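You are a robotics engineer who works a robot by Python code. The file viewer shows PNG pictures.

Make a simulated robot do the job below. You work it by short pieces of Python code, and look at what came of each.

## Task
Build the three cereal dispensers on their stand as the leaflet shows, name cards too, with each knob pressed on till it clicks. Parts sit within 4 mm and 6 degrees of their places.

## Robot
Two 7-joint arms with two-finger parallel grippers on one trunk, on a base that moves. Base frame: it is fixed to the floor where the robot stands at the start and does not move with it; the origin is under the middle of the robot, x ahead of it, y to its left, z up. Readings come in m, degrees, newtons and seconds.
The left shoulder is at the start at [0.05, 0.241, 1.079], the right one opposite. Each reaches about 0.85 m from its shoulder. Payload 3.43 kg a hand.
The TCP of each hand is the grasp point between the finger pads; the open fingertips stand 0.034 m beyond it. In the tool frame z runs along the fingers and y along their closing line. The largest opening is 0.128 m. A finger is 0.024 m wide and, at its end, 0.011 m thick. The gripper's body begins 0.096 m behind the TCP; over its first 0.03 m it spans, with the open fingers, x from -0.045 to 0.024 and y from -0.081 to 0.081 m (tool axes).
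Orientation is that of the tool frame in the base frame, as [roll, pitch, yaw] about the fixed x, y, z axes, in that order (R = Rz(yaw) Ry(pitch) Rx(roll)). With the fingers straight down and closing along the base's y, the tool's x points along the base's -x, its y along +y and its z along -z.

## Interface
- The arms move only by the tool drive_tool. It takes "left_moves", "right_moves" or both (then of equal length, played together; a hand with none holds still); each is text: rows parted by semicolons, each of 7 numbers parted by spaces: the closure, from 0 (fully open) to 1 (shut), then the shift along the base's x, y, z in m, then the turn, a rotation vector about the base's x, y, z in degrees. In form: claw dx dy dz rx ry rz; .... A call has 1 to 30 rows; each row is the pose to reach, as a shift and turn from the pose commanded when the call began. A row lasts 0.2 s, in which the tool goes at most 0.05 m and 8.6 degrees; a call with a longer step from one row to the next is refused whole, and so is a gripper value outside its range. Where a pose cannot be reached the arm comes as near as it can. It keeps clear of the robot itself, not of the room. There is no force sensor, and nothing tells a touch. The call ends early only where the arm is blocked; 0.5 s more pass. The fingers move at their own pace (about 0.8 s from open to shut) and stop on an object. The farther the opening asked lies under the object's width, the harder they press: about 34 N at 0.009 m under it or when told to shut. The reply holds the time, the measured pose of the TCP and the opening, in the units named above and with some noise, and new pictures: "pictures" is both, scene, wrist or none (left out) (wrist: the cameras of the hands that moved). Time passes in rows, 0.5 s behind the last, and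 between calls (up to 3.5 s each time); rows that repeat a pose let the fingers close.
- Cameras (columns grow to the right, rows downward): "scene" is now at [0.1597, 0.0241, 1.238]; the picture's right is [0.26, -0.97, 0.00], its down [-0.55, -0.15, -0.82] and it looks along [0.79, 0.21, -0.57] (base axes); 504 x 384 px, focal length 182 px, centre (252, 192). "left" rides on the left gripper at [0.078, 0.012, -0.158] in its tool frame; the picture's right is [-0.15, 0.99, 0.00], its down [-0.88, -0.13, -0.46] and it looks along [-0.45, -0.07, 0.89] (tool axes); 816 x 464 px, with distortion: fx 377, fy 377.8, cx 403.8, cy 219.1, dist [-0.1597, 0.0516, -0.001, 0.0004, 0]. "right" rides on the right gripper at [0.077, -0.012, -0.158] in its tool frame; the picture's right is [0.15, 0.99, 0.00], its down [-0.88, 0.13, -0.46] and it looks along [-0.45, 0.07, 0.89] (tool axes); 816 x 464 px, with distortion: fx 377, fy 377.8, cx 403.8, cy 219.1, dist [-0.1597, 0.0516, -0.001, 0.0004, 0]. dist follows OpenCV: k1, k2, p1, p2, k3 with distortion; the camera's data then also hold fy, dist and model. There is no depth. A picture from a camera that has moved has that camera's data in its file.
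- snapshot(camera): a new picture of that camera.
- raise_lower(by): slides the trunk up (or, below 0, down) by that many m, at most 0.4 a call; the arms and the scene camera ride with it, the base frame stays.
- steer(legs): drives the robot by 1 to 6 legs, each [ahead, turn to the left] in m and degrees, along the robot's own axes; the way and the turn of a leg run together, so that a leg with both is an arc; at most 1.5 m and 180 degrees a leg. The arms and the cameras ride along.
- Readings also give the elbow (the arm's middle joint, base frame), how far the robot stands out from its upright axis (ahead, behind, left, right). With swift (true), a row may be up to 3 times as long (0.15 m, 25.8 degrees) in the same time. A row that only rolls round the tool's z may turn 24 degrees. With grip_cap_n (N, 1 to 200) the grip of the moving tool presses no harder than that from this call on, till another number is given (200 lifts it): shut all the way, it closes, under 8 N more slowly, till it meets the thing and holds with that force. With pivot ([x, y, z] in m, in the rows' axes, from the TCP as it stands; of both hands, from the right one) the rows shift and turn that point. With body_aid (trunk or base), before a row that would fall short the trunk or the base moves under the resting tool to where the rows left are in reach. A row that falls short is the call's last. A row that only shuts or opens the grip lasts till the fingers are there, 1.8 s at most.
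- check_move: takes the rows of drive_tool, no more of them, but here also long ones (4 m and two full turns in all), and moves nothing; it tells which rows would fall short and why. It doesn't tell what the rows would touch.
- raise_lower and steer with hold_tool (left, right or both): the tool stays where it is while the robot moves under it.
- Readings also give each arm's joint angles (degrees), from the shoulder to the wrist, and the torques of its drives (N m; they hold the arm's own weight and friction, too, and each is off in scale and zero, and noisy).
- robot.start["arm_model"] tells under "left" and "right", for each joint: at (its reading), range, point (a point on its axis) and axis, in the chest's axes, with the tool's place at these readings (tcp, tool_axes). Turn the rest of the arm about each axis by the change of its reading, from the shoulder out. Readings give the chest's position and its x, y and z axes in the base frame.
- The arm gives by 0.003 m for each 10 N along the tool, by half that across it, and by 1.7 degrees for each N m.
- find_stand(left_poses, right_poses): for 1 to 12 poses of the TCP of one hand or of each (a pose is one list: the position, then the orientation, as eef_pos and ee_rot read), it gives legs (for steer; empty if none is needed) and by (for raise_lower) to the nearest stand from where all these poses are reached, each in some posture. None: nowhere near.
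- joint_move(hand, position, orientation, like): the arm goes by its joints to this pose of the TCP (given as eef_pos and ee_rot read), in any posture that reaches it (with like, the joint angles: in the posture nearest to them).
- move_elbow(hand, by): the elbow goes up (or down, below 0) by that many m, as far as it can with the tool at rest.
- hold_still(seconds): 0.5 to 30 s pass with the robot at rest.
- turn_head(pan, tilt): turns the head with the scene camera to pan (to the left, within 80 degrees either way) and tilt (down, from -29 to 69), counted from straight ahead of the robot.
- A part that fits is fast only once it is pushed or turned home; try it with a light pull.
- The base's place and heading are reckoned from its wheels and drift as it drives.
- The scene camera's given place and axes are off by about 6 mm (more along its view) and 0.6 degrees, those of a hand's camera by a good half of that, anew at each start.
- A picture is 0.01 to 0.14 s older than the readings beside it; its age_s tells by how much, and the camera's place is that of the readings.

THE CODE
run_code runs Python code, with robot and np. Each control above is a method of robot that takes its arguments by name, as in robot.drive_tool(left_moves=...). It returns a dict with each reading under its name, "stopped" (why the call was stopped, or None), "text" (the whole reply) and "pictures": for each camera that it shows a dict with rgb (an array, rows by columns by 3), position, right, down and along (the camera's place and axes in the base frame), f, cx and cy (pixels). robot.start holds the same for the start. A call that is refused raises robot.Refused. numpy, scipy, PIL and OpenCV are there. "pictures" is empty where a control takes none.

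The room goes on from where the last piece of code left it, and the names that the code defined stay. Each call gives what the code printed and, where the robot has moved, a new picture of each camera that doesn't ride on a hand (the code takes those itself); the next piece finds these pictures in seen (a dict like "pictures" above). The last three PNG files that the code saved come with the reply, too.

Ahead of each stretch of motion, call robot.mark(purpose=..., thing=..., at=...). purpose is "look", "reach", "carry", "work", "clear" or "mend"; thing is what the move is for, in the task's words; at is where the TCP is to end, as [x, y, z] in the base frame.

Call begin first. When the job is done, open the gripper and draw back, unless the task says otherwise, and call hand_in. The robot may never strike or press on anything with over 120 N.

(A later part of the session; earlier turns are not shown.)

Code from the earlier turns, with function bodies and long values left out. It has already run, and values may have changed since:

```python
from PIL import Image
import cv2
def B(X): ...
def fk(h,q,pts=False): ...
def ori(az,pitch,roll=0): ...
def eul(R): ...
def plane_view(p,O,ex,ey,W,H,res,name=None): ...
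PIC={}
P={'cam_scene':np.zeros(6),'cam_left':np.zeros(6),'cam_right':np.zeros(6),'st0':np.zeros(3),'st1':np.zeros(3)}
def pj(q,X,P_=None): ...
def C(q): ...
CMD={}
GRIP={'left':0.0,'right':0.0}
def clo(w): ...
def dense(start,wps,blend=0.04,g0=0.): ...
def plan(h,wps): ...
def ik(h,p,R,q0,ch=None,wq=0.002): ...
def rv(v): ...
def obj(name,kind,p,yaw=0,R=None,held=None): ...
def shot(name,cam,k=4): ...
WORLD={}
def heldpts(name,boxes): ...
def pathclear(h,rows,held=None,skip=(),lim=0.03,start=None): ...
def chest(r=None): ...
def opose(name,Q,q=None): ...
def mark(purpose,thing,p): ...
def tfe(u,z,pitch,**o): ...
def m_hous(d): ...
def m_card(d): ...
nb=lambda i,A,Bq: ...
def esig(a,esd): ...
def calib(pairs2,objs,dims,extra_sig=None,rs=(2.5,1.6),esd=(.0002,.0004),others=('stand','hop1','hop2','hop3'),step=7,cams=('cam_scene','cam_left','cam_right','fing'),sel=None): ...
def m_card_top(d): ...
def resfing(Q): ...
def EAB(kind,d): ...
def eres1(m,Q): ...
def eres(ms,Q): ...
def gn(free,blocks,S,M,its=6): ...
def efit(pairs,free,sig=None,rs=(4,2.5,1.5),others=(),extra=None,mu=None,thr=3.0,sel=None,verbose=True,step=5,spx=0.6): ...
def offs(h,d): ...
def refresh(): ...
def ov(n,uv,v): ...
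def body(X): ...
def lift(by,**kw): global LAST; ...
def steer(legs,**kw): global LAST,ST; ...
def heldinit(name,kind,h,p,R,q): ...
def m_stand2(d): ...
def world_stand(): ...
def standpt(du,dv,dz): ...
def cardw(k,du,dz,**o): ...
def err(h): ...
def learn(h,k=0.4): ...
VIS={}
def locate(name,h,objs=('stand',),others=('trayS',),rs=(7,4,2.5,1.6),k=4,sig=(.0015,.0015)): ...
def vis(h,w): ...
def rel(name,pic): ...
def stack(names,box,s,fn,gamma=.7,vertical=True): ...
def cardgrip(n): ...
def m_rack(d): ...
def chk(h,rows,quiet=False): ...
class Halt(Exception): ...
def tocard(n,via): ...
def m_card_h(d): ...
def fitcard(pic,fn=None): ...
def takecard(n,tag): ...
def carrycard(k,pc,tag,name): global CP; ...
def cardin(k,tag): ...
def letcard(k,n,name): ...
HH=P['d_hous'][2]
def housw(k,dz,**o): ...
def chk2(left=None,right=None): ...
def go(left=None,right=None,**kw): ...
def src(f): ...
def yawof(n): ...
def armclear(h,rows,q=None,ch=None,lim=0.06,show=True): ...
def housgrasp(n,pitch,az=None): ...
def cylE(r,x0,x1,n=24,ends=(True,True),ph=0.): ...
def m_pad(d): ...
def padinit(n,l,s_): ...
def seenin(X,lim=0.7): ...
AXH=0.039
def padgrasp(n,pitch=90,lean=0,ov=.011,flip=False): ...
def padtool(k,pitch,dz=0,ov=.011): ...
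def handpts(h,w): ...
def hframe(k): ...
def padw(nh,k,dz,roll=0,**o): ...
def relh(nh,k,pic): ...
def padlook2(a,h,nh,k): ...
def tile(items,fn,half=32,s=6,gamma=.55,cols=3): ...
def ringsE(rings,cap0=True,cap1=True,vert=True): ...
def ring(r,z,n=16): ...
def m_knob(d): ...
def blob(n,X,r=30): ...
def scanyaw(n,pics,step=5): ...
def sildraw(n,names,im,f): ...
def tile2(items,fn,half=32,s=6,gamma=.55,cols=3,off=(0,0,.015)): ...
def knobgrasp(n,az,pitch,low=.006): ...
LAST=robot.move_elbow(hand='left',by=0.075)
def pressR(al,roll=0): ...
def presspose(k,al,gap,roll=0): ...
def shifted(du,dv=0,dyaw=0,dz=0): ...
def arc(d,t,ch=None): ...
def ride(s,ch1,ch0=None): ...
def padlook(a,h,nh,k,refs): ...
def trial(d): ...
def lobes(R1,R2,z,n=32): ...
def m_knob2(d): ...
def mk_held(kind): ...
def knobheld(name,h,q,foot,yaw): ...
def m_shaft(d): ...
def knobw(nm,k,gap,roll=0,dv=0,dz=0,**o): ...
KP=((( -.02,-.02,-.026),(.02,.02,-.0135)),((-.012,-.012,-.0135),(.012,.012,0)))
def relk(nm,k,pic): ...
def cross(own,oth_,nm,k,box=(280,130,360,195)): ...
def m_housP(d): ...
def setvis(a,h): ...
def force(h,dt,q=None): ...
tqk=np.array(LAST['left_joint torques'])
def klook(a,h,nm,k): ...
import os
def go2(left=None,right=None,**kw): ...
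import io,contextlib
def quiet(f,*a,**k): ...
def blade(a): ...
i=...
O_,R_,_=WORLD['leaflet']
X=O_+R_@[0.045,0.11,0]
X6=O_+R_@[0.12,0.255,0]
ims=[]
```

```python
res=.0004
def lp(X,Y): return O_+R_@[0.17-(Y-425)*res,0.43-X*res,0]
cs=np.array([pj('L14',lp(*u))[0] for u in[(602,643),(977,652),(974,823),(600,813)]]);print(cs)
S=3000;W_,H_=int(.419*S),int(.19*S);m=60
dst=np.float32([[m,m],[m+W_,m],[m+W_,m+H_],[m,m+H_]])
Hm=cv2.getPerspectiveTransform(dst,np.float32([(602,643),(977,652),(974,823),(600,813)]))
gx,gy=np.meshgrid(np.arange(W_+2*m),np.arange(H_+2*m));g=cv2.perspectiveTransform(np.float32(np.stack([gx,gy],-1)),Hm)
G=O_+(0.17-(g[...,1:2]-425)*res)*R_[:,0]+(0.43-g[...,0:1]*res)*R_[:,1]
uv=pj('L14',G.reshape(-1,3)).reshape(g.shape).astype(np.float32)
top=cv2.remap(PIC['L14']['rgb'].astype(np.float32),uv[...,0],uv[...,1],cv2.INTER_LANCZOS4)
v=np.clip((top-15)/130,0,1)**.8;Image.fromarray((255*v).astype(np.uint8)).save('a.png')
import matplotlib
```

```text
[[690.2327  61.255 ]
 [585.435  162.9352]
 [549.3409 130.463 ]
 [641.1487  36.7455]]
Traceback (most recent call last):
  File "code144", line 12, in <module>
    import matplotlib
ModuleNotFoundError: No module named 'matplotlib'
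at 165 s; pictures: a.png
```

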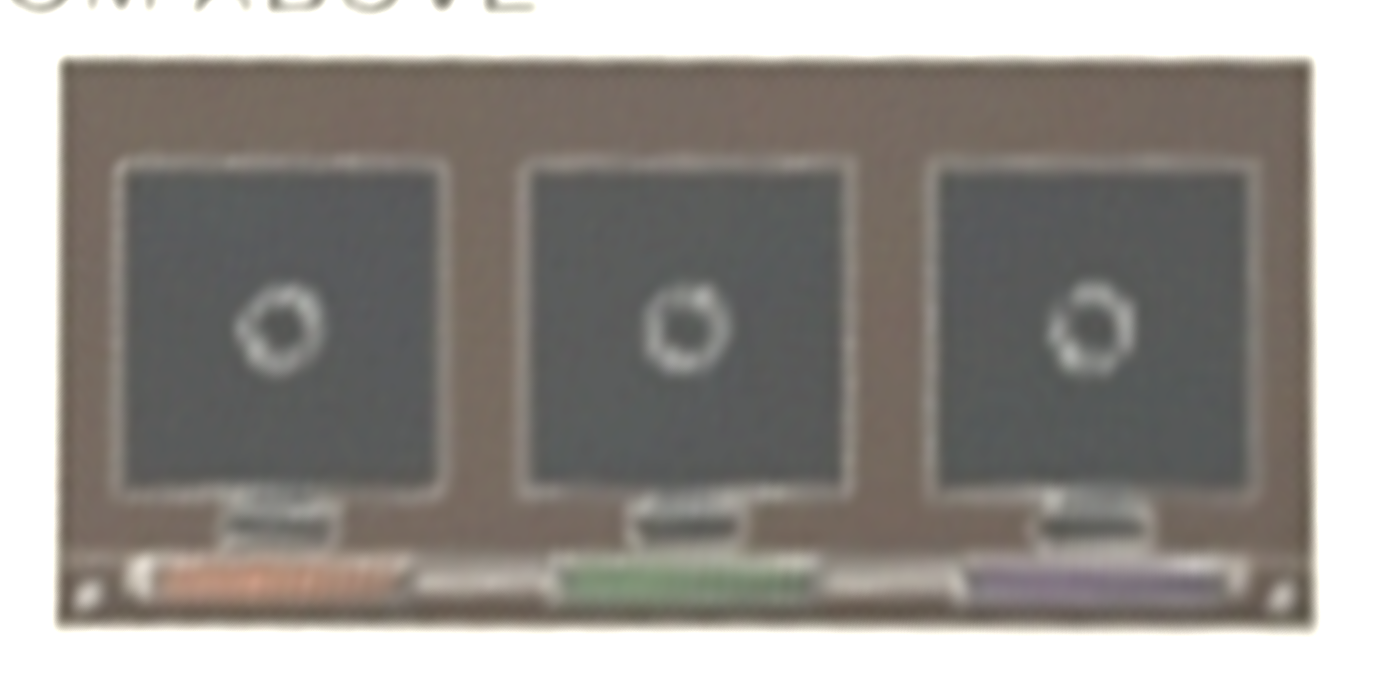

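```python
V0=np.array([.001,.0004,.0018])
def kcmd(h,nm,k,ins,dv=0,dz=0,V=None):
    w=knobw(nm,k,-ins,dv=dv,dz=dz);return (w[0]-(V0 if V is None else V),VR.T@w[1],GRIP[h])
VR=VIS['left'][1].copy()
def kstate(a,h,nm,k,txt=''):
    quiet(klook,a,h,nm,k);r=relk(nm,k,a)[0];hp,hR=P['x_Hx'][:3],rv(P['x_Hx'][3:]);p0,R0=hframe(k)
    ds=1000*((hp+hR@[0,0,AXH-HH])-(p0+R0@[0,0,AXH-HH]));tilt=eul(hR)[1]
    print(txt,'knob',r,'in housing %.1f'%(r[0]-ds[0]),'lag',np.round(1000*err(h)[0],1),'F',force(h,np.array(LAST[h+'_joint torques'])-tqk),'housing',np.round(ds,1),'tilt %.2f'%tilt,'w',LAST[h+'_grip_width'],LAST['stopped'])
    return r,tilt
quiet(go2,left=[kcmd('left','knL',-1,.0095,-.0005,-.001),kcmd('left','knL',-1,.0135,-.0005,-.0015),kcmd('left','knL',-1,.019,-.0005,-.003),kcmd('left','knL',-1,.0245,-.0003,-.005)])
r,tilt=kstate('L72','left','knL',-1,'24.5')
if tilt<1.5:
    quiet(go2,left=[kcmd('left','knL',-1,.031,0,-.008)]);r,tilt=kstate('L73','left','knL',-1,'31')
    if tilt<1.5:
        quiet(go2,left=[kcmd('left','knL',-1,.037,0,-.0105)]);r,tilt=kstate('L74','left','knL',-1,'37')
shot('R74','right');stack(['R66','R74'],(280,95,440,200),6,'b.png',gamma=.7)
stack(['L64',[a for a in PIC if a[0]=='L'][-1]],(310,70,490,270),3.4,'a.png',gamma=.8,vertical=False);os.remove('t.png')
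```

```text
24.5 knob [13.7 -0.1 -0. ] in housing 13.7 lag [-11.7   1.8   5.7] F [ 22.3  -4.7 -10.1] housing [0.  0.4 0.2] tilt 0.14 w 0.0383 None
31 knob [14.5 -0.5 -0.5] in housing 14.3 lag [-17.4  -0.    7. ] F [ 30.8  -6.6 -13.2] housing [0.2 0.3 0.1] tilt 0.30 w 0.0387 None
37 knob [20.4 -0.7 -3. ] in housing 20.2 lag [-16.9  -1.5   7.1] F [ 33.4  -7.2 -12.5] housing [0.2 0.2 0.3] tilt 0.34 w 0.0387 None
at 167 s; pictures: scene, b.png, a.png
```

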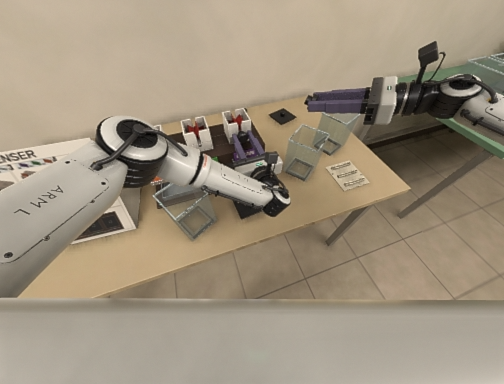

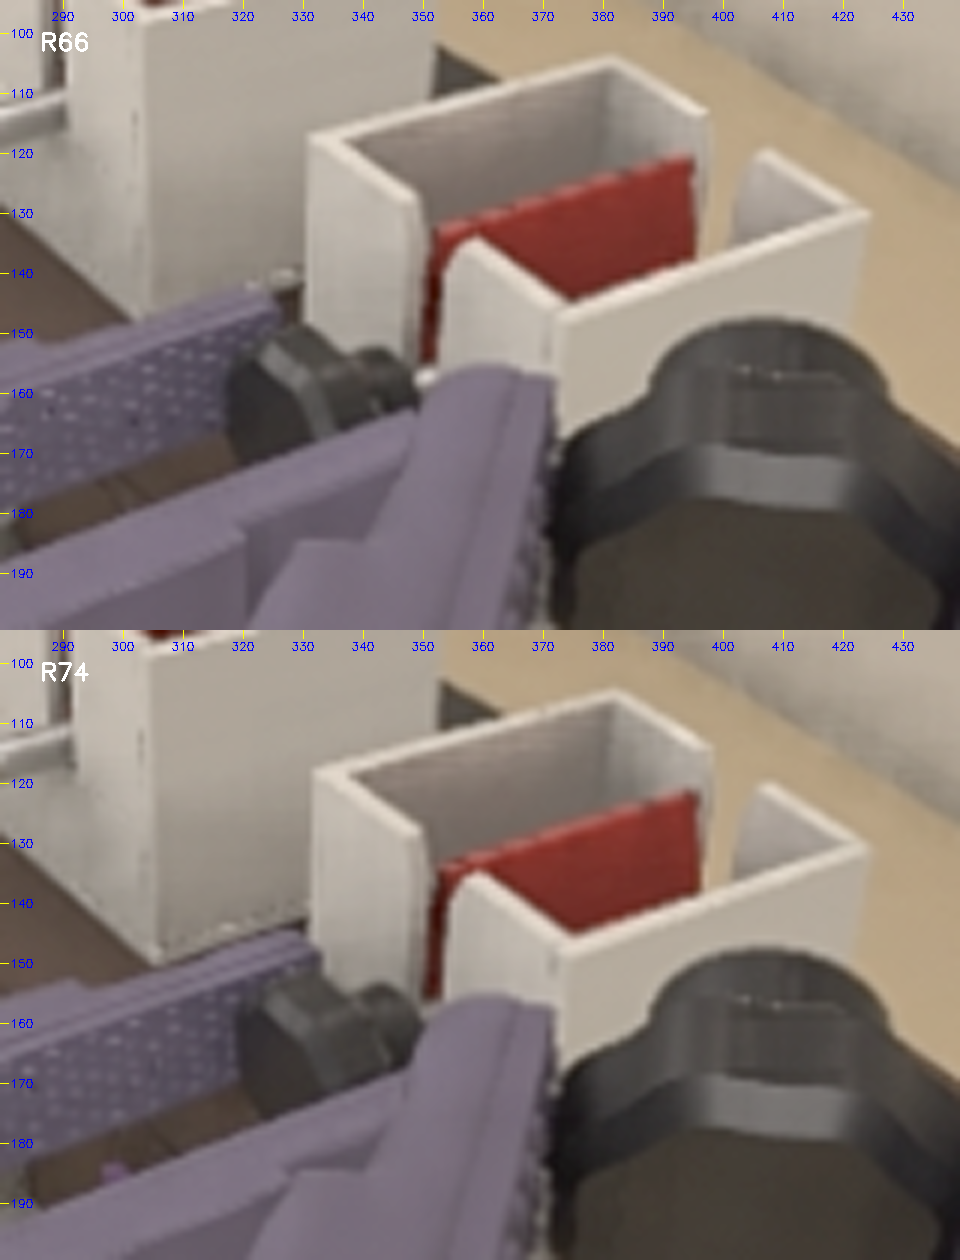

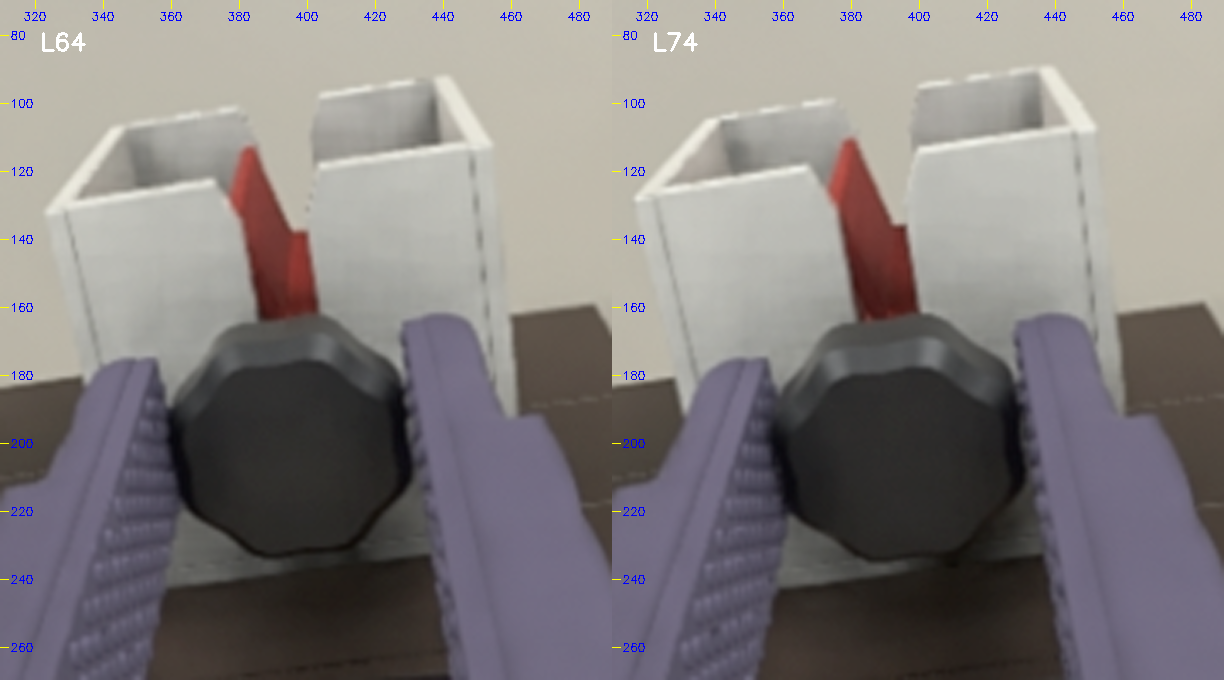

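```python
seq=[('R62','L62'),('R63','L63'),('R64','L64'),('R65','L65'),('R66','L66'),('R68','L68'),('R69','L69')]+[('R70_%d'%i,'L70_%d'%i) for i in range(6)]+[('R71_0','L71_0'),('R71_1','L71_1'),('R74','L74')]
for a,b in seq:
    e='e_'+a;P[e]=P['e_R62'].copy()
    efit([(a,o) for o in('H0','H1','stand')],[e],{e:np.r_[[.001]*3,[.001]*3]},rs=(2.5,1.5),others=('H0','H1','H-1','knL','knR'),mu={e:P[e].copy()},step=3,verbose=False,thr=5)
    X=ov(a,(blade(a)-.5,127),hframe(-1)[0][1]-.012)
    p,R=opose('knL',P,PIC[b]);obj('kW','knL',p-([.0068,0,-.003] if a=='R74' else np.zeros(3)),R=R)
    m=efit([(a,'kW')],['x_kW'],{'x_kW':np.r_[.002,.0002,.0005,1e-5,1e-5,1e-5]},rs=(2,1.5,1.2),step=1,thr=3,verbose=False,sel=lambda i,A,Bq:A[0]>.004 and A[2]<-.012)
    print(a,'wheel %.1f'%(1000*(X[0]-.8470)),'knob L %.1f'%relk('knL',-1,b)[0][0],'knob R %.1f'%(1000*(P['x_kW'][0]-P['x_W-1'][0]+.058)),'n',len(m[0]['ii']),'| depth L %.1f R %.1f'%(relk('knL',-1,b)[0][0]-1000*(X[0]-.8470),1000*(P['x_kW'][0]-P['x_W-1'][0]+.058-X[0]+.8470)))
```

```text
R62 wheel -17.7 knob L -3.4 knob R -2.3 n 23 | depth L 14.3 R 15.4
R63 wheel -15.8 knob L 6.5 knob R 8.3 n 24 | depth L 22.3 R 24.0
R64 wheel -16.1 knob L 12.5 knob R 14.1 n 29 | depth L 28.6 R 30.2
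R65 wheel -16.0 knob L 12.8 knob R 14.0 n 26 | depth L 28.8 R 30.0
R66 wheel -16.0 knob L 13.0 knob R 14.2 n 26 | depth L 29.0 R 30.2
R68 wheel -21.4 knob L 8.0 knob R 9.3 n 29 | depth L 29.4 R 30.7
R69 wheel -21.4 knob L 1.2 knob R 2.2 n 27 | depth L 22.6 R 23.6
R70_0 wheel -20.6 knob L 5.2 knob R 5.8 n 28 | depth L 25.8 R 26.4
R70_1 wheel -20.9 knob L 6.5 knob R 7.6 n 28 | depth L 27.4 R 28.4
R70_2 wheel -20.6 knob L 7.9 knob R 9.1 n 26 | depth L 28.5 R 29.7
R70_3 wheel -17.7 knob L 10.9 knob R 12.2 n 30 | depth L 28.6 R 29.9
R70_4 wheel -17.4 knob L 12.2 knob R 13.5 n 29 | depth L 29.6 R 30.8
R70_5 wheel -15.5 knob L 13.6 knob R 14.6 n 30 | depth L 29.1 R 30.1
R71_0 wheel -21.9 knob L 8.0 knob R 8.9 n 30 | depth L 29.9 R 30.8
R71_1 wheel -22.2 knob L 4.3 knob R 5.9 n 27 | depth L 26.5 R 28.1
R74 wheel -16.7 knob L 20.4 knob R 13.5 n 19 | depth L 37.1 R 30.2
at 167 s; pictures: none, as the robot has not moved
```

```python
P['x_knL'][:3]+=[.003,0,-.0068]
ms=efit([('L74','knL')],['x_knL','d_knL'],{'x_knL':np.r_[.001,.0005,.0007,.004,.002,.002],'d_knL':np.array([.1])},rs=(3,2,1.5),step=2,thr=4)
print(*relk('knL',-1,'L74'))
quiet(go2,left=[kcmd('left','knL',-1,.023,0,-.0045),kcmd('left','knL',-1,.0165,-.0005,-.0015),kcmd('left','knL',-1,.012,-.0005,-.0007),kcmd('left','knL',-1,.0088,-.0005,-.0005)])
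r,tilt=kstate('L75','left','knL',-1,'8.8');shot('R75','right');print('blade',blade('R75'))
stack(['R74','R75'],(280,95,440,200),6,'b.png',gamma=.7);os.remove('t.png')
```

```text
L74/knL n56 0.20
x_knL [0.0001 0.0003 0.0367] rpy [-0.09 -0.07 -0.  ] sd [0.2 0.1 0.4 4.  2.  2. ]
d_knL [0.401] sd [12.3]
[14.8 -0.5 -0.9] axis left/up deg [-0.03  0.73]
8.8 knob [8.6 0.8 0.9] in housing 9.0 lag [-0.5  1.2  1.2] F [ 0.4 -0.5  0.3] housing [-0.4  0.5 -0.1] tilt -0.22 w 0.0388 None
blade 391.71
at 168 s; pictures: scene, b.png
```

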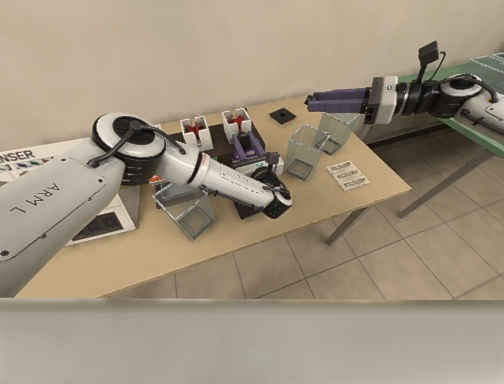

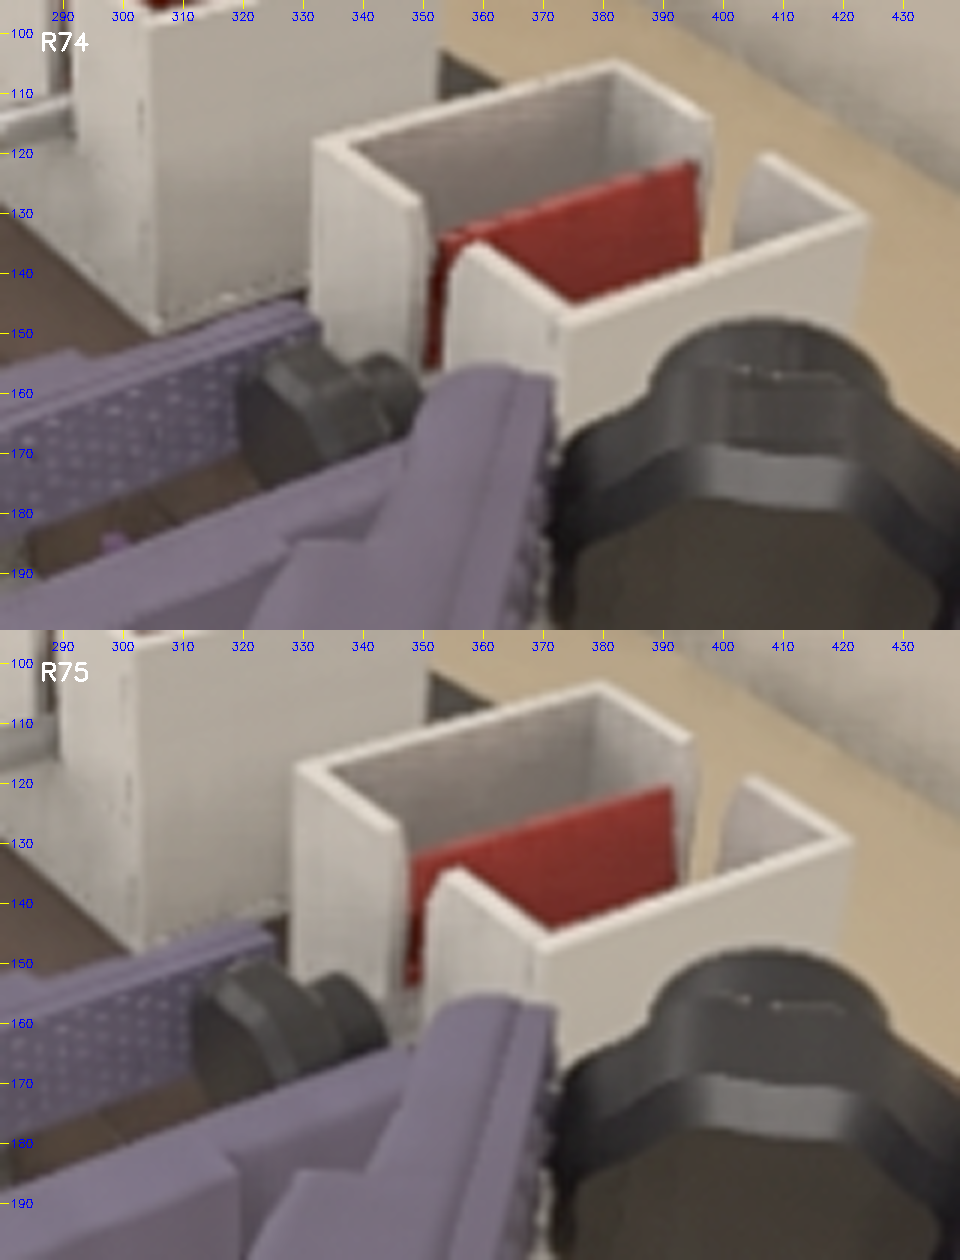

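```python
def depthR(a,b):
    e='e_'+a;P[e]=P['e_R62'].copy()
    efit([(a,o) for o in('H0','H1','stand')],[e],{e:np.r_[[.001]*3,[.001]*3]},rs=(2.5,1.5),others=('H0','H1','H-1','knL','knR'),mu={e:P[e].copy()},step=3,verbose=False,thr=5)
    X=ov(a,(blade(a)-.5,127),hframe(-1)[0][1]-.012)
    p,R=opose('knL',P,PIC[b]);obj('kW','knL',p,R=R)
    m=efit([(a,'kW')],['x_kW'],{'x_kW':np.r_[.002,.0002,.0005,1e-5,1e-5,1e-5]},rs=(2,1.5,1.2),step=1,thr=3,verbose=False,sel=lambda i,A,Bq:A[0]>.004 and A[2]<-.012)
    print(a,'wheel %.1f'%(1000*(X[0]-.8470)),'knob R %.1f'%(1000*(P['x_kW'][0]-P['x_W-1'][0]+.058)),'n',len(m[0]['ii']),'depth R %.1f'%(1000*(P['x_kW'][0]-P['x_W-1'][0]+.058-X[0]+.8470)))
depthR('R75','L75');depthR('R74','L74')
stack(['R68','R70_2','R75'],(300,115,400,175),7,'b.png',gamma=.6);os.remove('t.png')
```

```text
R75 wheel -19.3 knob R 8.6 n 24 depth R 27.9
R74 wheel -16.7 knob R 14.0 n 19 depth R 30.7
at 168 s; pictures: b.png
```

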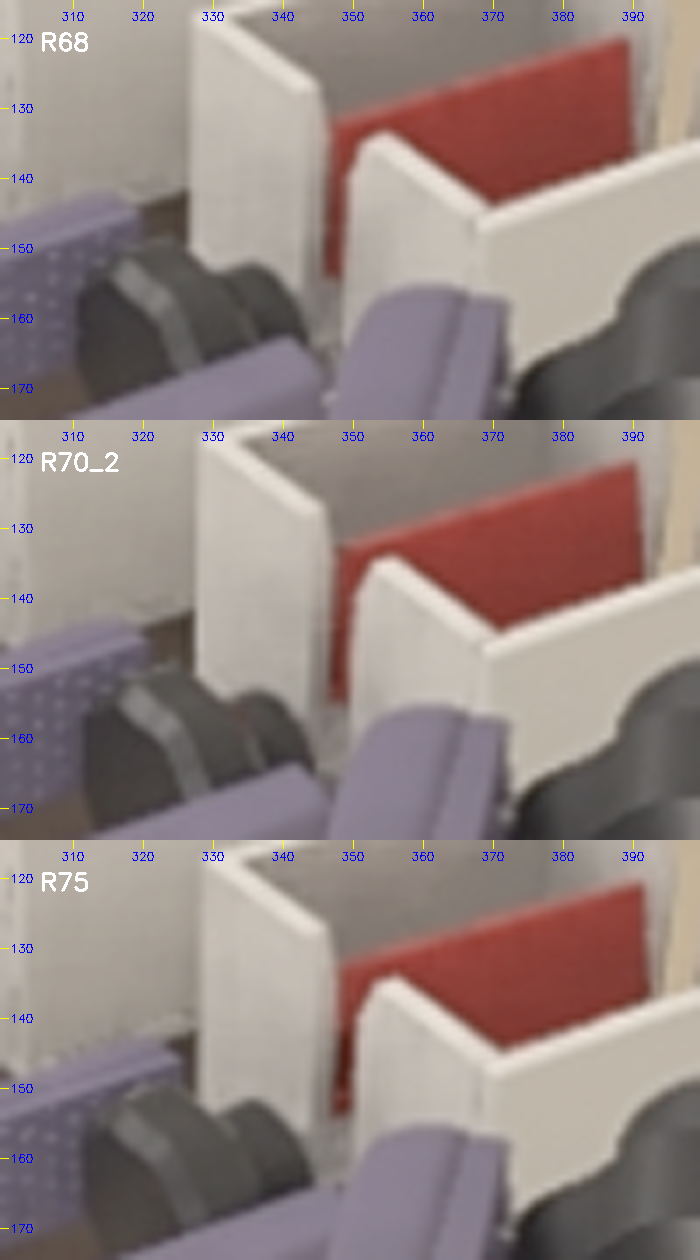

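```python
P['x_knL'][:3]+=[.0005,0,-.0013]
mark('work','knob',knobw('knL',-1,-.0125)[0])
DV,DZ=-.0008,-.0012
quiet(go2,left=[kcmd('left','knL',-1,.013,DV,DZ),kcmd('left','knL',-1,.0165,DV,DZ-.0005),kcmd('left','knL',-1,.0195,DV,DZ-.001)])
r,tilt=kstate('L76','left','knL',-1,'19.5');shot('R76','right');depthR('R76','L76')
for i,ins in enumerate([.0125,.009,.007]):
    quiet(go2,left=[kcmd('left','knL',-1,ins,DV,DZ)])
    r,tilt=kstate('L77_%d'%i,'left','knL',-1,str(ins));shot('R77_%d'%i,'right');depthR('R77_%d'%i,'L77_%d'%i)
```

```text
19.5 knob [13.1 -0.1 -0.5] in housing 12.9 lag [-7.1  0.4  2.2] F [ 9.7 -1.2 -2.5] housing [0.2 0.3 0.2] tilt 0.12 w 0.0388 None
R76 wheel -15.7 knob R 13.9 n 19 depth R 29.6
0.0125 knob [12.3  1.3  0.4] in housing 12.2 lag [1.2 2.5 2.5] F [ 2.7 -0.5  0.5] housing [0.1 0.4 0.2] tilt 0.04 w 0.0388 None
R77_0 wheel -16.1 knob R 12.8 n 23 depth R 28.9
0.009 knob [ 9.2  0.5 -0.5] in housing 9.2 lag [0.4 0.8 1.7] F [ 1.1 -0.8  0.1] housing [ 0.   0.3 -0.1] tilt -0.20 w 0.0388 None
R77_1 wheel -19.7 knob R 9.7 n 21 depth R 29.4
0.007 knob [ 6.8  0.3 -0.5] in housing 7.0 lag [-0.7  2.   1.2] F [-0.6 -0.4  0.5] housing [-0.2  0.3 -0. ] tilt -0.18 w 0.0388 None
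R77_2 wheel -20.4 knob R 7.4 n 19 depth R 27.8
at 171 s; pictures: scene
```

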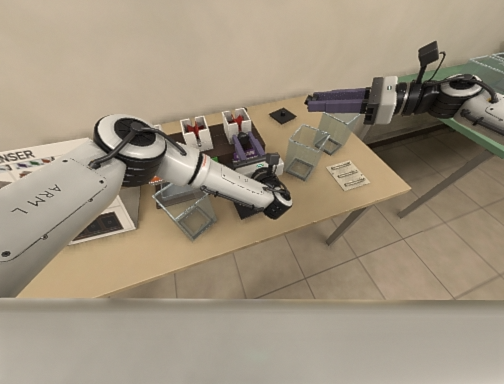

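```python
quiet(go2,left=[kcmd('left','knL',-1,.003,DV,DZ),kcmd('left','knL',-1,.000,DV,DZ)])
r,tilt=kstate('L78','left','knL',-1,'0');shot('R78','right');depthR('R78','L78')
quiet(go2,left=[kcmd('left','knL',-1,.005,DV,DZ),kcmd('left','knL',-1,.010,DV,DZ),kcmd('left','knL',-1,.015,DV,DZ-.0003),kcmd('left','knL',-1,.0195,DV,DZ-.001)])
r,tilt=kstate('L79','left','knL',-1,'19.5');shot('R79','right');depthR('R79','L79')
quiet(go2,left=[kcmd('left','knL',-1,.0125,DV,DZ),kcmd('left','knL',-1,.009,DV,DZ),kcmd('left','knL',-1,.007,DV,DZ)])
r,tilt=kstate('L80','left','knL',-1,'7');shot('R80','right');depthR('R80','L80')
```

```text
0 knob [-1.  -0.2 -0.5] in housing 0.4 lag [-0.6  1.2  1. ] F [-0.5 -0.5  0.2] housing [-1.4  0.2 -0. ] tilt -0.10 w 0.0388 None
R78 wheel -20.7 knob R -1.0 n 18 depth R 19.7
19.5 knob [12.6  0.  -1.2] in housing 12.6 lag [-6.7  0.4  0.5] F [15.  -3.7 -3.8] housing [-0.   0.2 -0.1] tilt -0.16 w 0.0388 None
R79 wheel -15.7 knob R 13.3 n 22 depth R 29.1
7 knob [ 7.   0.9 -0.9] in housing 9.4 lag [-1.2  1.7 -0.1] F [ 0.9 -0.6  1. ] housing [-2.4  0.3  1.2] tilt -2.12 w 0.0388 None
R80 wheel -21.7 knob R 7.8 n 21 depth R 29.5
at 174 s; pictures: scene
```

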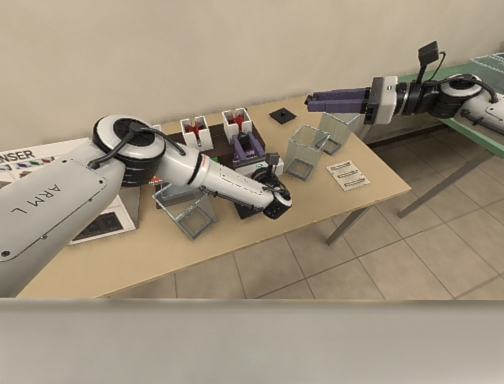

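```python
stack(['R79','R80'],(280,95,440,200),6,'b.png',gamma=.7)
stack(['L79','L80'],(310,70,490,270),3.4,'a.png',gamma=.8,vertical=False);os.remove('t.png')
for a in('L74','L75','L76','L77_1','L77_2','L78','L79','L80'):
    x=P['x_knL'].copy();efit([(a,'knL')],['x_knL'],{'x_knL':np.r_[.002,.001,.0001,.004,.002,.002]},rs=(3,2,1.5),step=2,thr=4,verbose=False);print(a,np.round(1000*(P['x_knL']-x)[:3],2));P['x_knL']=x
```

```text
L74 [-0.03  0.15  0.05]
L75 [0.01 0.19 0.06]
L76 [-0.05  0.19  0.05]
L77_1 [-0.03  0.12  0.06]
L77_2 [-0.05  0.2   0.05]
L78 [-0.11  0.06  0.06]
L79 [-0.04  0.17  0.06]
L80 [-0.04  0.16  0.05]
at 174 s; pictures: b.png, a.png
```

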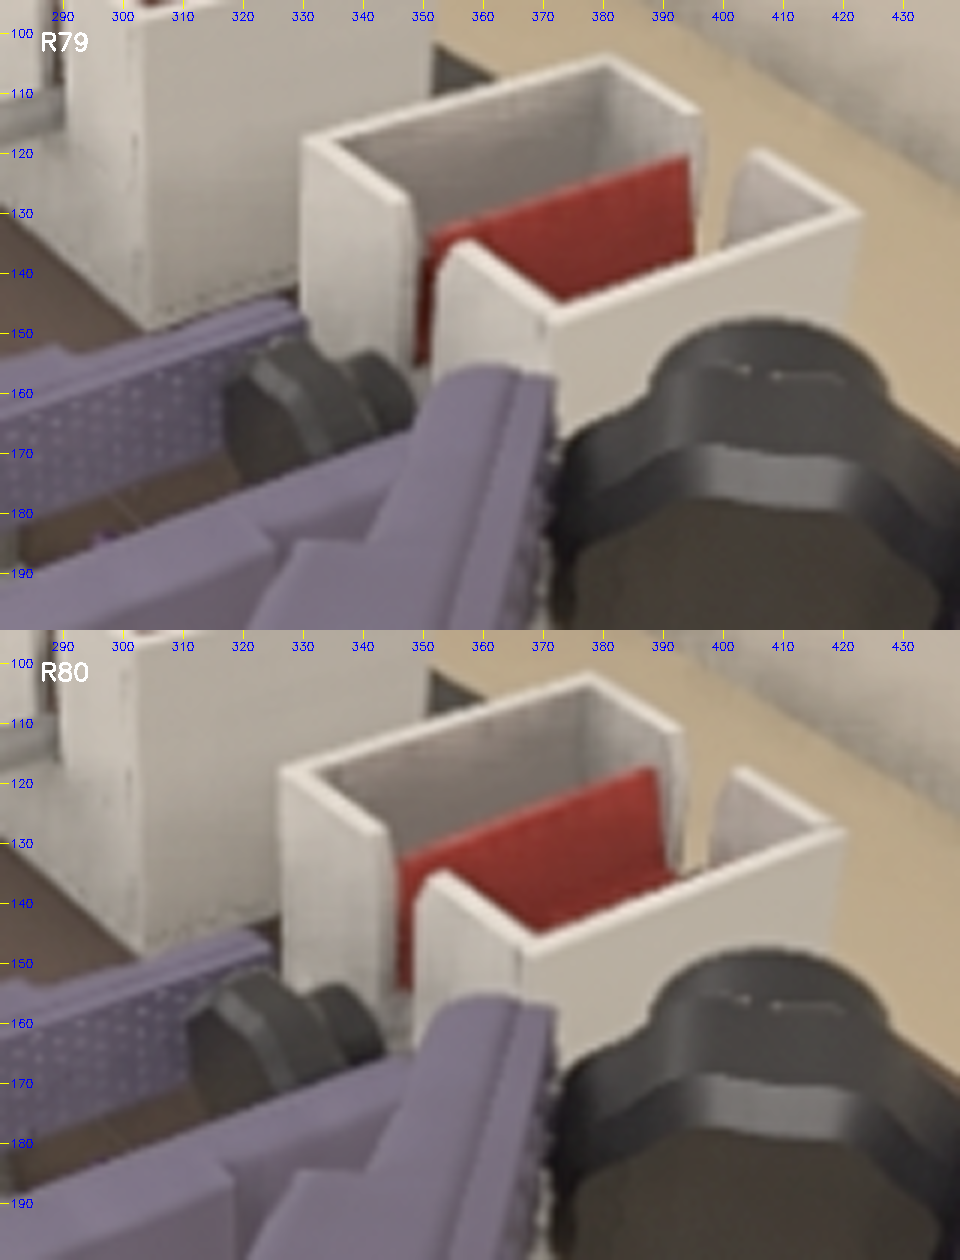

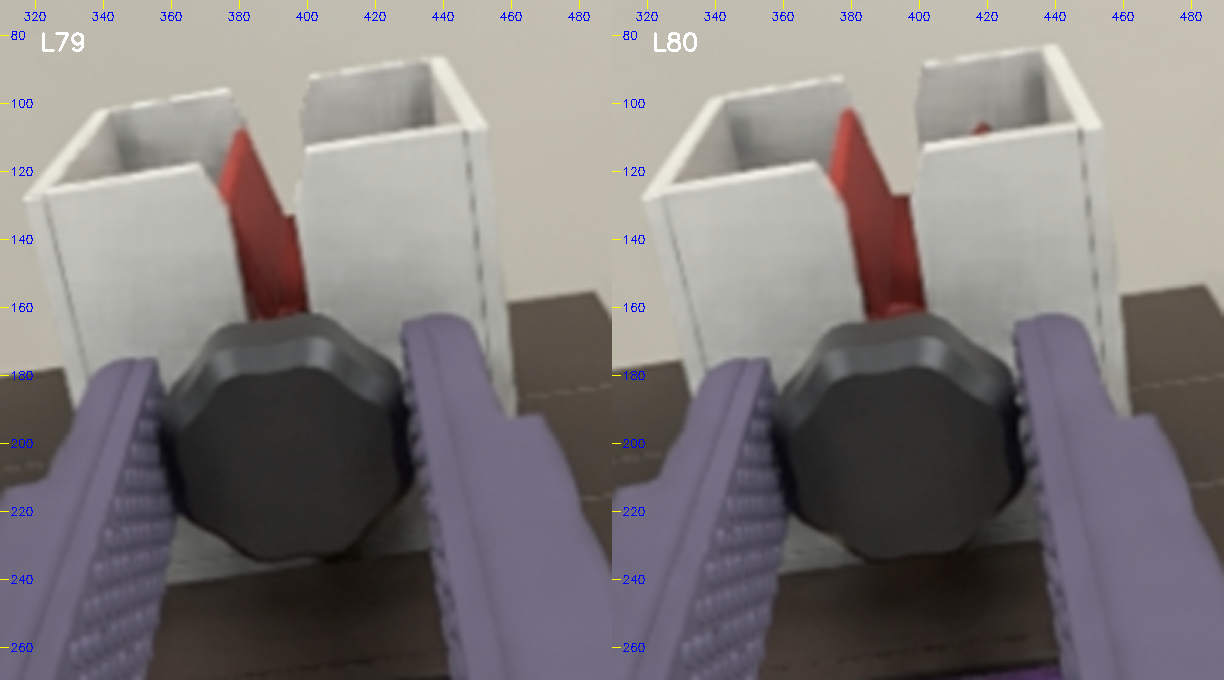

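```python
def kcmd(h,nm,k,ins,dv=0,dz=0,V=None,roll=0):
    w=knobw(nm,k,-ins,roll=roll,dv=dv,dz=dz);return (w[0]-(V0 if V is None else V),VR.T@w[1],GRIP[h])
DZ=-.0008
quiet(go2,left=[kcmd('left','knL',-1,.012,DV,DZ),kcmd('left','knL',-1,.0165,DV,DZ-.0005)])
r,tilt=kstate('L81','left','knL',-1,'16.5');shot('R81','right')
rows=[kcmd('left','knL',-1,.0165,DV,DZ-.0005,roll=a) for a in(5,10,15,20)]
pathclear('left',rows)
quiet(go2,left=rows)
r,tilt=kstate('L82','left','knL',-1,'roll20');shot('R82','right')
stack(['R81','R82'],(280,95,440,200),6,'b.png',gamma=.7)
stack(['L81','L82'],(310,70,490,270),3.4,'a.png',gamma=.8,vertical=False);os.remove('t.png')
```

```text
16.5 knob [11.4 -0.4 -0.6] in housing 11.0 lag [-5.4  1.1  1.1] F [10.4 -3.5 -1.2] housing [0.4 0.1 0.5] tilt 0.61 w 0.0388 None
clear: fing-H-1 5mm@0, fing-cardP 14mm@3, fing-stand 16mm@3
roll20 knob [11.4  0.  -0.3] in housing 12.0 lag [-5.4  1.2  0.4] F [ 8.5 -2.1 -1.4] housing [-0.6 -0.6  0.3] tilt 0.22 w 0.0388 None
at 176 s; pictures: scene, b.png, a.png
```

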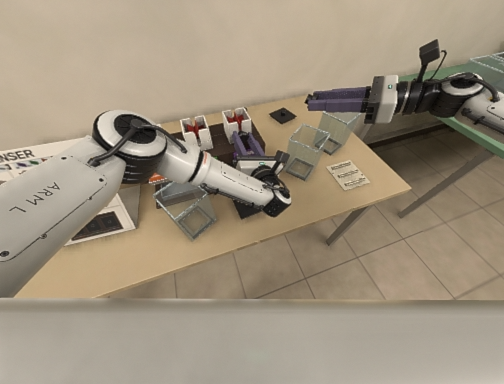

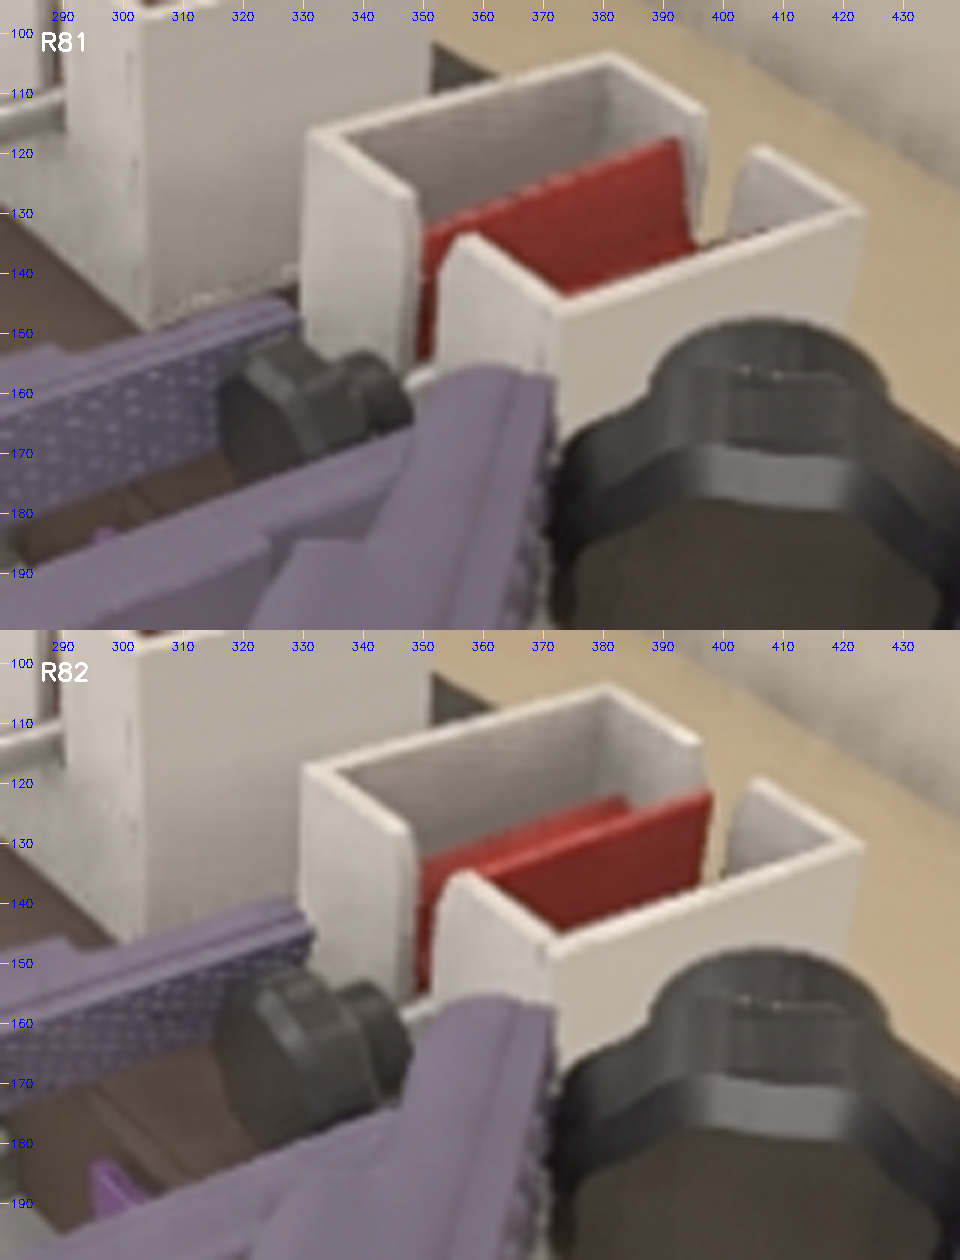

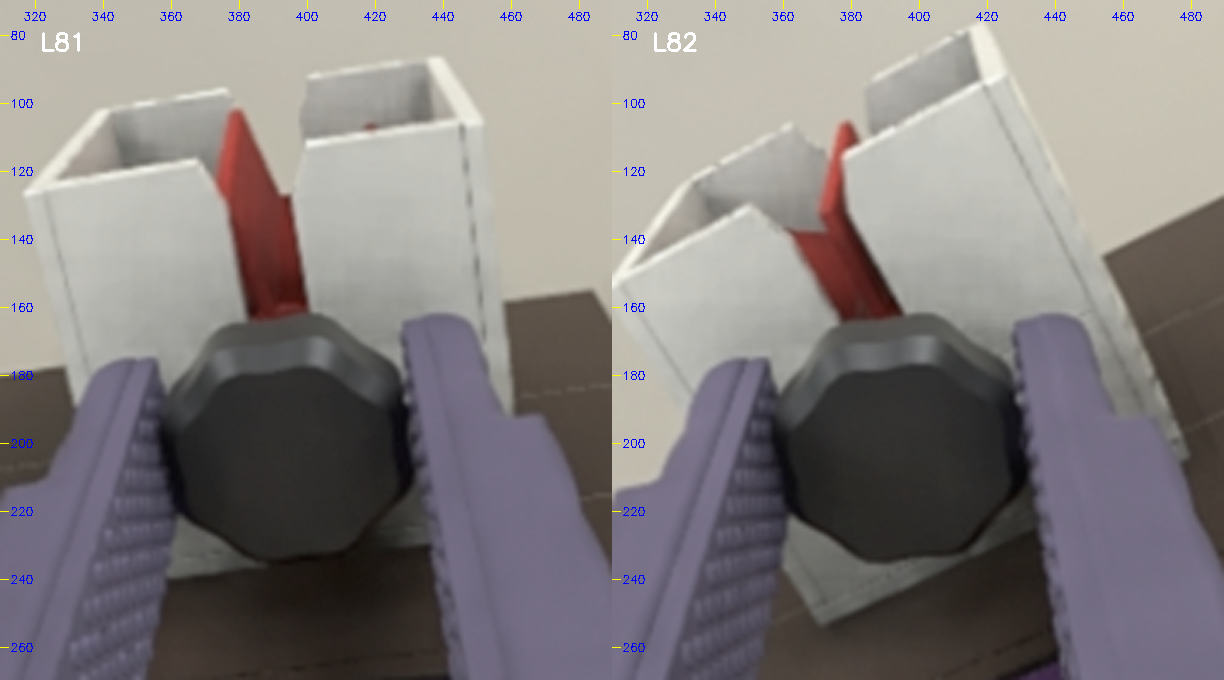

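```python
rows=[kcmd('left','knL',-1,.018,DV,DZ-.0002,roll=a) for a in(15,10,5,0)]
quiet(go2,left=rows)
r,tilt=kstate('L83','left','knL',-1,'roll0');shot('R83','right');depthR('R83','L83')
stack(['R79','R83'],(280,95,440,200),6,'b.png',gamma=.7)
stack(['L79','L82','L83'],(345,85,425,175),5,'a.png',gamma=.8,vertical=False);os.remove('t.png')
```

```text
roll0 knob [13.   0.3  0.8] in housing 12.7 lag [-4.3  1.9  1.5] F [10.6 -2.4 -1.9] housing [ 0.3 -0.1  0.3] tilt 0.20 w 0.0388 None
R83 wheel -16.1 knob R 14.3 n 27 depth R 30.4
at 177 s; pictures: scene, b.png, a.png
```

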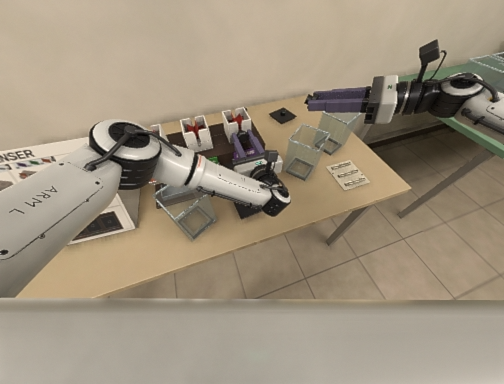

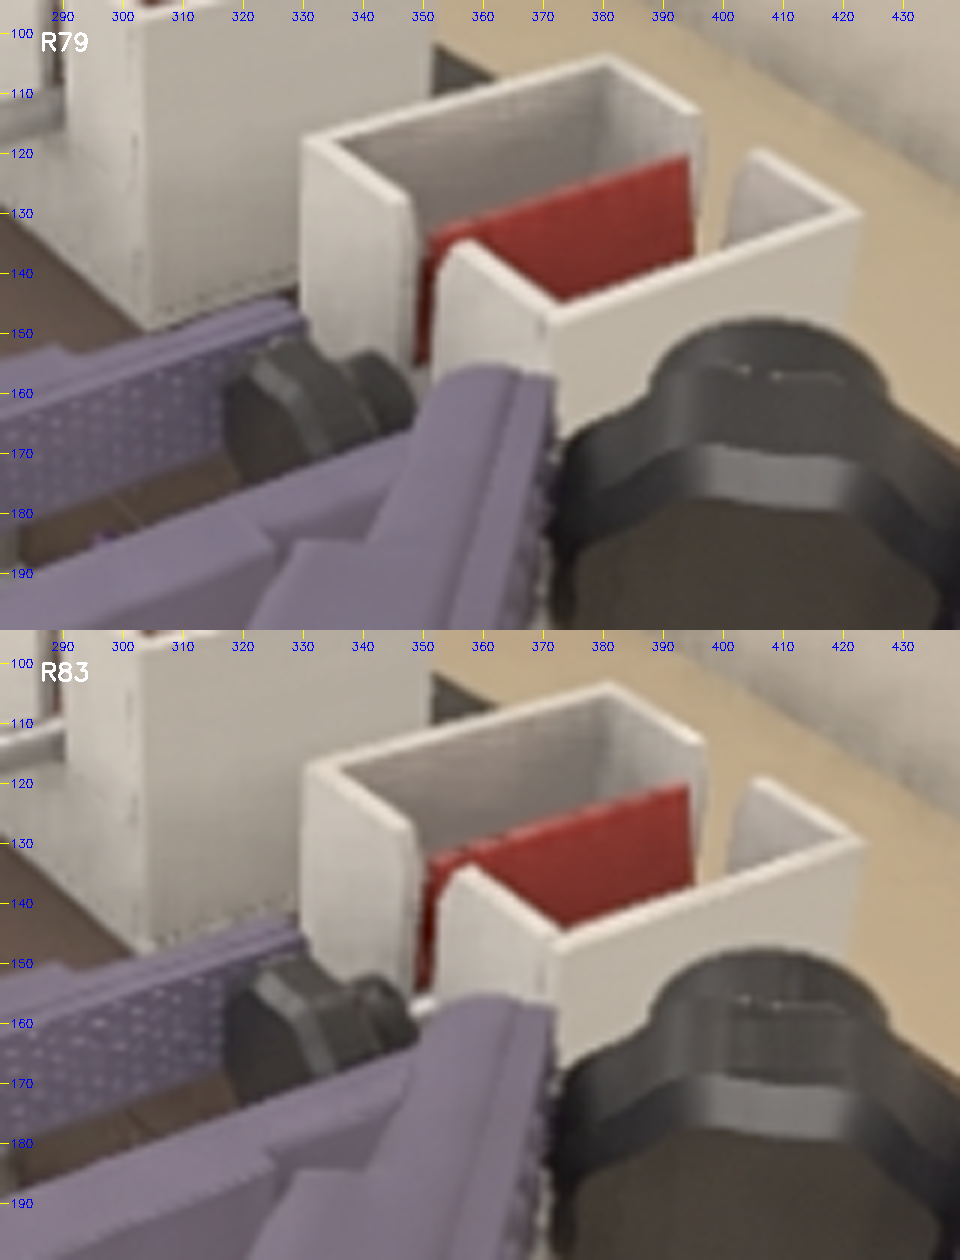

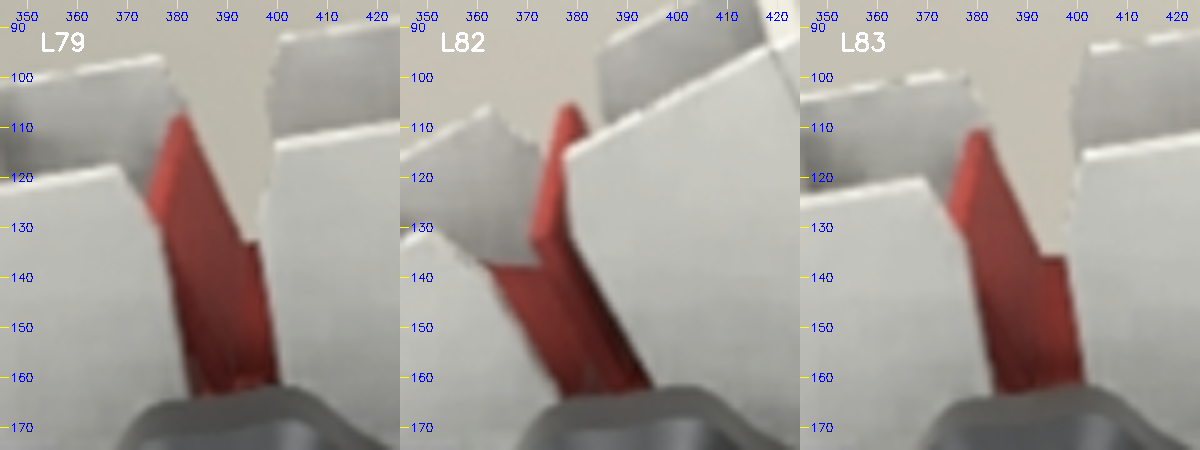

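```python
DZ=-.0002
quiet(go2,left=[kcmd('left','knL',-1,.0125,DV,DZ),kcmd('left','knL',-1,.009,DV,DZ),kcmd('left','knL',-1,.0068,DV,DZ)])
r,tilt=kstate('L84','left','knL',-1,'6.8');shot('R84','right');depthR('R84','L84')
quiet(go2,left=[kcmd('left','knL',-1,.0068,DV+.0015,DZ),kcmd('left','knL',-1,.0068,DV-.0015,DZ),kcmd('left','knL',-1,.0068,DV,DZ)])
r,tilt=kstate('L85','left','knL',-1,'wiggled');shot('R85','right');depthR('R85','L85')
```

```text
6.8 knob [7.4 0.7 0.7] in housing 8.6 lag [-0.4  2.6  1.7] F [-1.1 -0.7  0.4] housing [-1.2  0.1 -0.1] tilt -0.21 w 0.0388 None
R84 wheel -21.9 knob R 9.3 n 26 depth R 31.2
wiggled knob [ 7.3 -0.1  0.9] in housing 8.6 lag [-0.4  1.9  1.8] F [-1.6  0.   0.1] housing [-1.3  0.2 -0.1] tilt -0.24 w 0.0388 None
R85 wheel -21.2 knob R 8.6 n 23 depth R 29.8
at 179 s; pictures: scene
```

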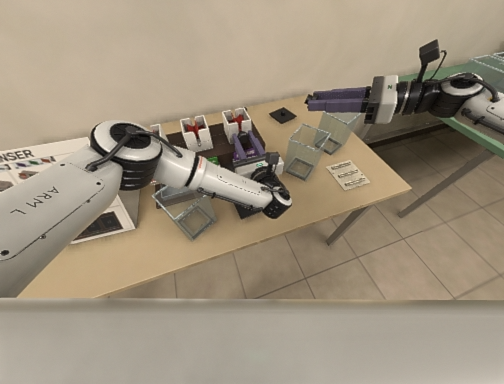

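```python
quiet(go2,left=[kcmd('left','knL',-1,.0051,DV,DZ)])
r,tilt=kstate('L86','left','knL',-1,'5.1');shot('R86','right');depthR('R86','L86')
```

```text
5.1 knob [7.3 0.1 0.8] in housing 8.6 lag [1.2 2.  1.6] F [-4.6 -0.3  0.3] housing [-1.3  0.2  0. ] tilt -0.36 w 0.0388 None
R86 wheel -21.3 knob R 8.8 n 22 depth R 30.0
at 179 s; pictures: scene
```

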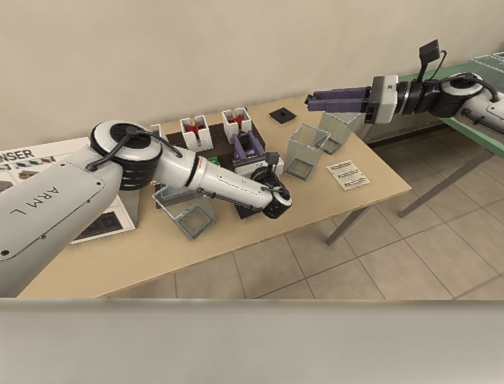

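```python
quiet(go2,left=[kcmd('left','knL',-1,.0075,DV,DZ-.0004),kcmd('left','knL',-1,.0098,DV,DZ-.0008)])
r,tilt=kstate('L87','left','knL',-1,'9.8')
def armpts(h,p,R,q,w,ch=None):
    c,A=ch or chest();J=c+fk(h,q,True)[2]@A.T;wr=np.array(p)-0.236*R[:,2]
    H=np.vstack(list(handpts(h,w).values()))[::7]@R.T+p
    return np.vstack([H,np.linspace(J[3],wr,8)]),np.r_[np.zeros(len(H)),np.linspace(.07,.05,8)]
from scipy.spatial.distance import cdist
def between(ll,rr):
    n=max(len(ll),len(rr));q={h:np.array(LAST[h+'_joint angles']) for h in CMD};out=[]
    for i in range(n):
        X={}
        for h,x in(('left',ll),('right',rr)):
            p,R,g_=x[min(i,len(x)-1)];q[h],e=ik(h,p,R,q[h]);X[h]=armpts(h,p,R,q[h],.128*(1-g_))
        out.append(int(1000*(cdist(X['left'][0],X['right'][0])-X['left'][1][:,None]-X['right'][1]).min()))
    print('between hands mm',out)
p0,R0=CMD['left'];gopen=clo(.056)
ppark,Rpark=np.array([.655,.345,1.03]),ori(-9,60)
ll=dense((p0,R0),[(p0+[-.045,0,.004],R0,dict(v=.025)),(np.array([.665,.04,1.0]),ori(-8,15),{}),(np.array([.66,.22,1.03]),ori(-10,42),{}),(ppark,Rpark,{})],g0=gopen)
we=knobw('knR',0,.010,v=.012);p1,R1=CMD['right']
rr=[(p1,R1,GRIP['right'])]*4+plan('right',[(np.array([.67,-.08,1.02]),ori(18,24),dict(v=.035)),(we[0]+[-.018,-.012,.025],ori(3,28),dict(v=.035)),(we[0]+[-.012,0,.002],we[1],dict(v=.02)),we])
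print(len(ll),len(rr));pathclear('left',ll);armclear('left',ll);pathclear('right',rr,(heldpts('knR',KP),.0386));armclear('right',rr);between(ll,rr)
print(chk2(left=ll,right=rr+[(we[0]+[.03,0,0],we[1],GRIP['right'])]))
```

```text
9.8 knob [9.5 0.8 0.2] in housing 10.7 lag [-0.1  1.5  1.2] F [ 1.2 -1.   0.1] housing [-1.2  0.2 -0.1] tilt -0.23 w 0.0388 None
12 16
clear: fing-stand 24mm@0, fing-H-1 24mm@0, fing-cardP 24mm@0
arm left ikerr 3.2 end q [ 117.   90. -101.  137.   77.  -85. -123.] elbow [0.408 0.627 1.173] | 
clear: held-cardG 18mm@15, held-stand 19mm@15, fing-cardG 26mm@15, fing-stand 27mm@15, held-H0 28mm@15
arm right ikerr 0.0 end q [ 110.  -17. -132.   95.   34.  -60.  -50.] elbow [ 0.424 -0.105  1.256] | 
between hands mm [138, 146, 157, 179, 179, 185, 180, 176, 177, 182, 186, 192, 160, 137, 133, 130]
left hand would fall short: row 9, 10, 11 (row 9: joint 4 at its end (1 is at the shoulder); short by 0.042 m and 6.0 degrees; another posture of the arm reaches the last pose; with body_aid the robot looks for a place from which the rows are in reach)
False
at 180 s; pictures: scene
```

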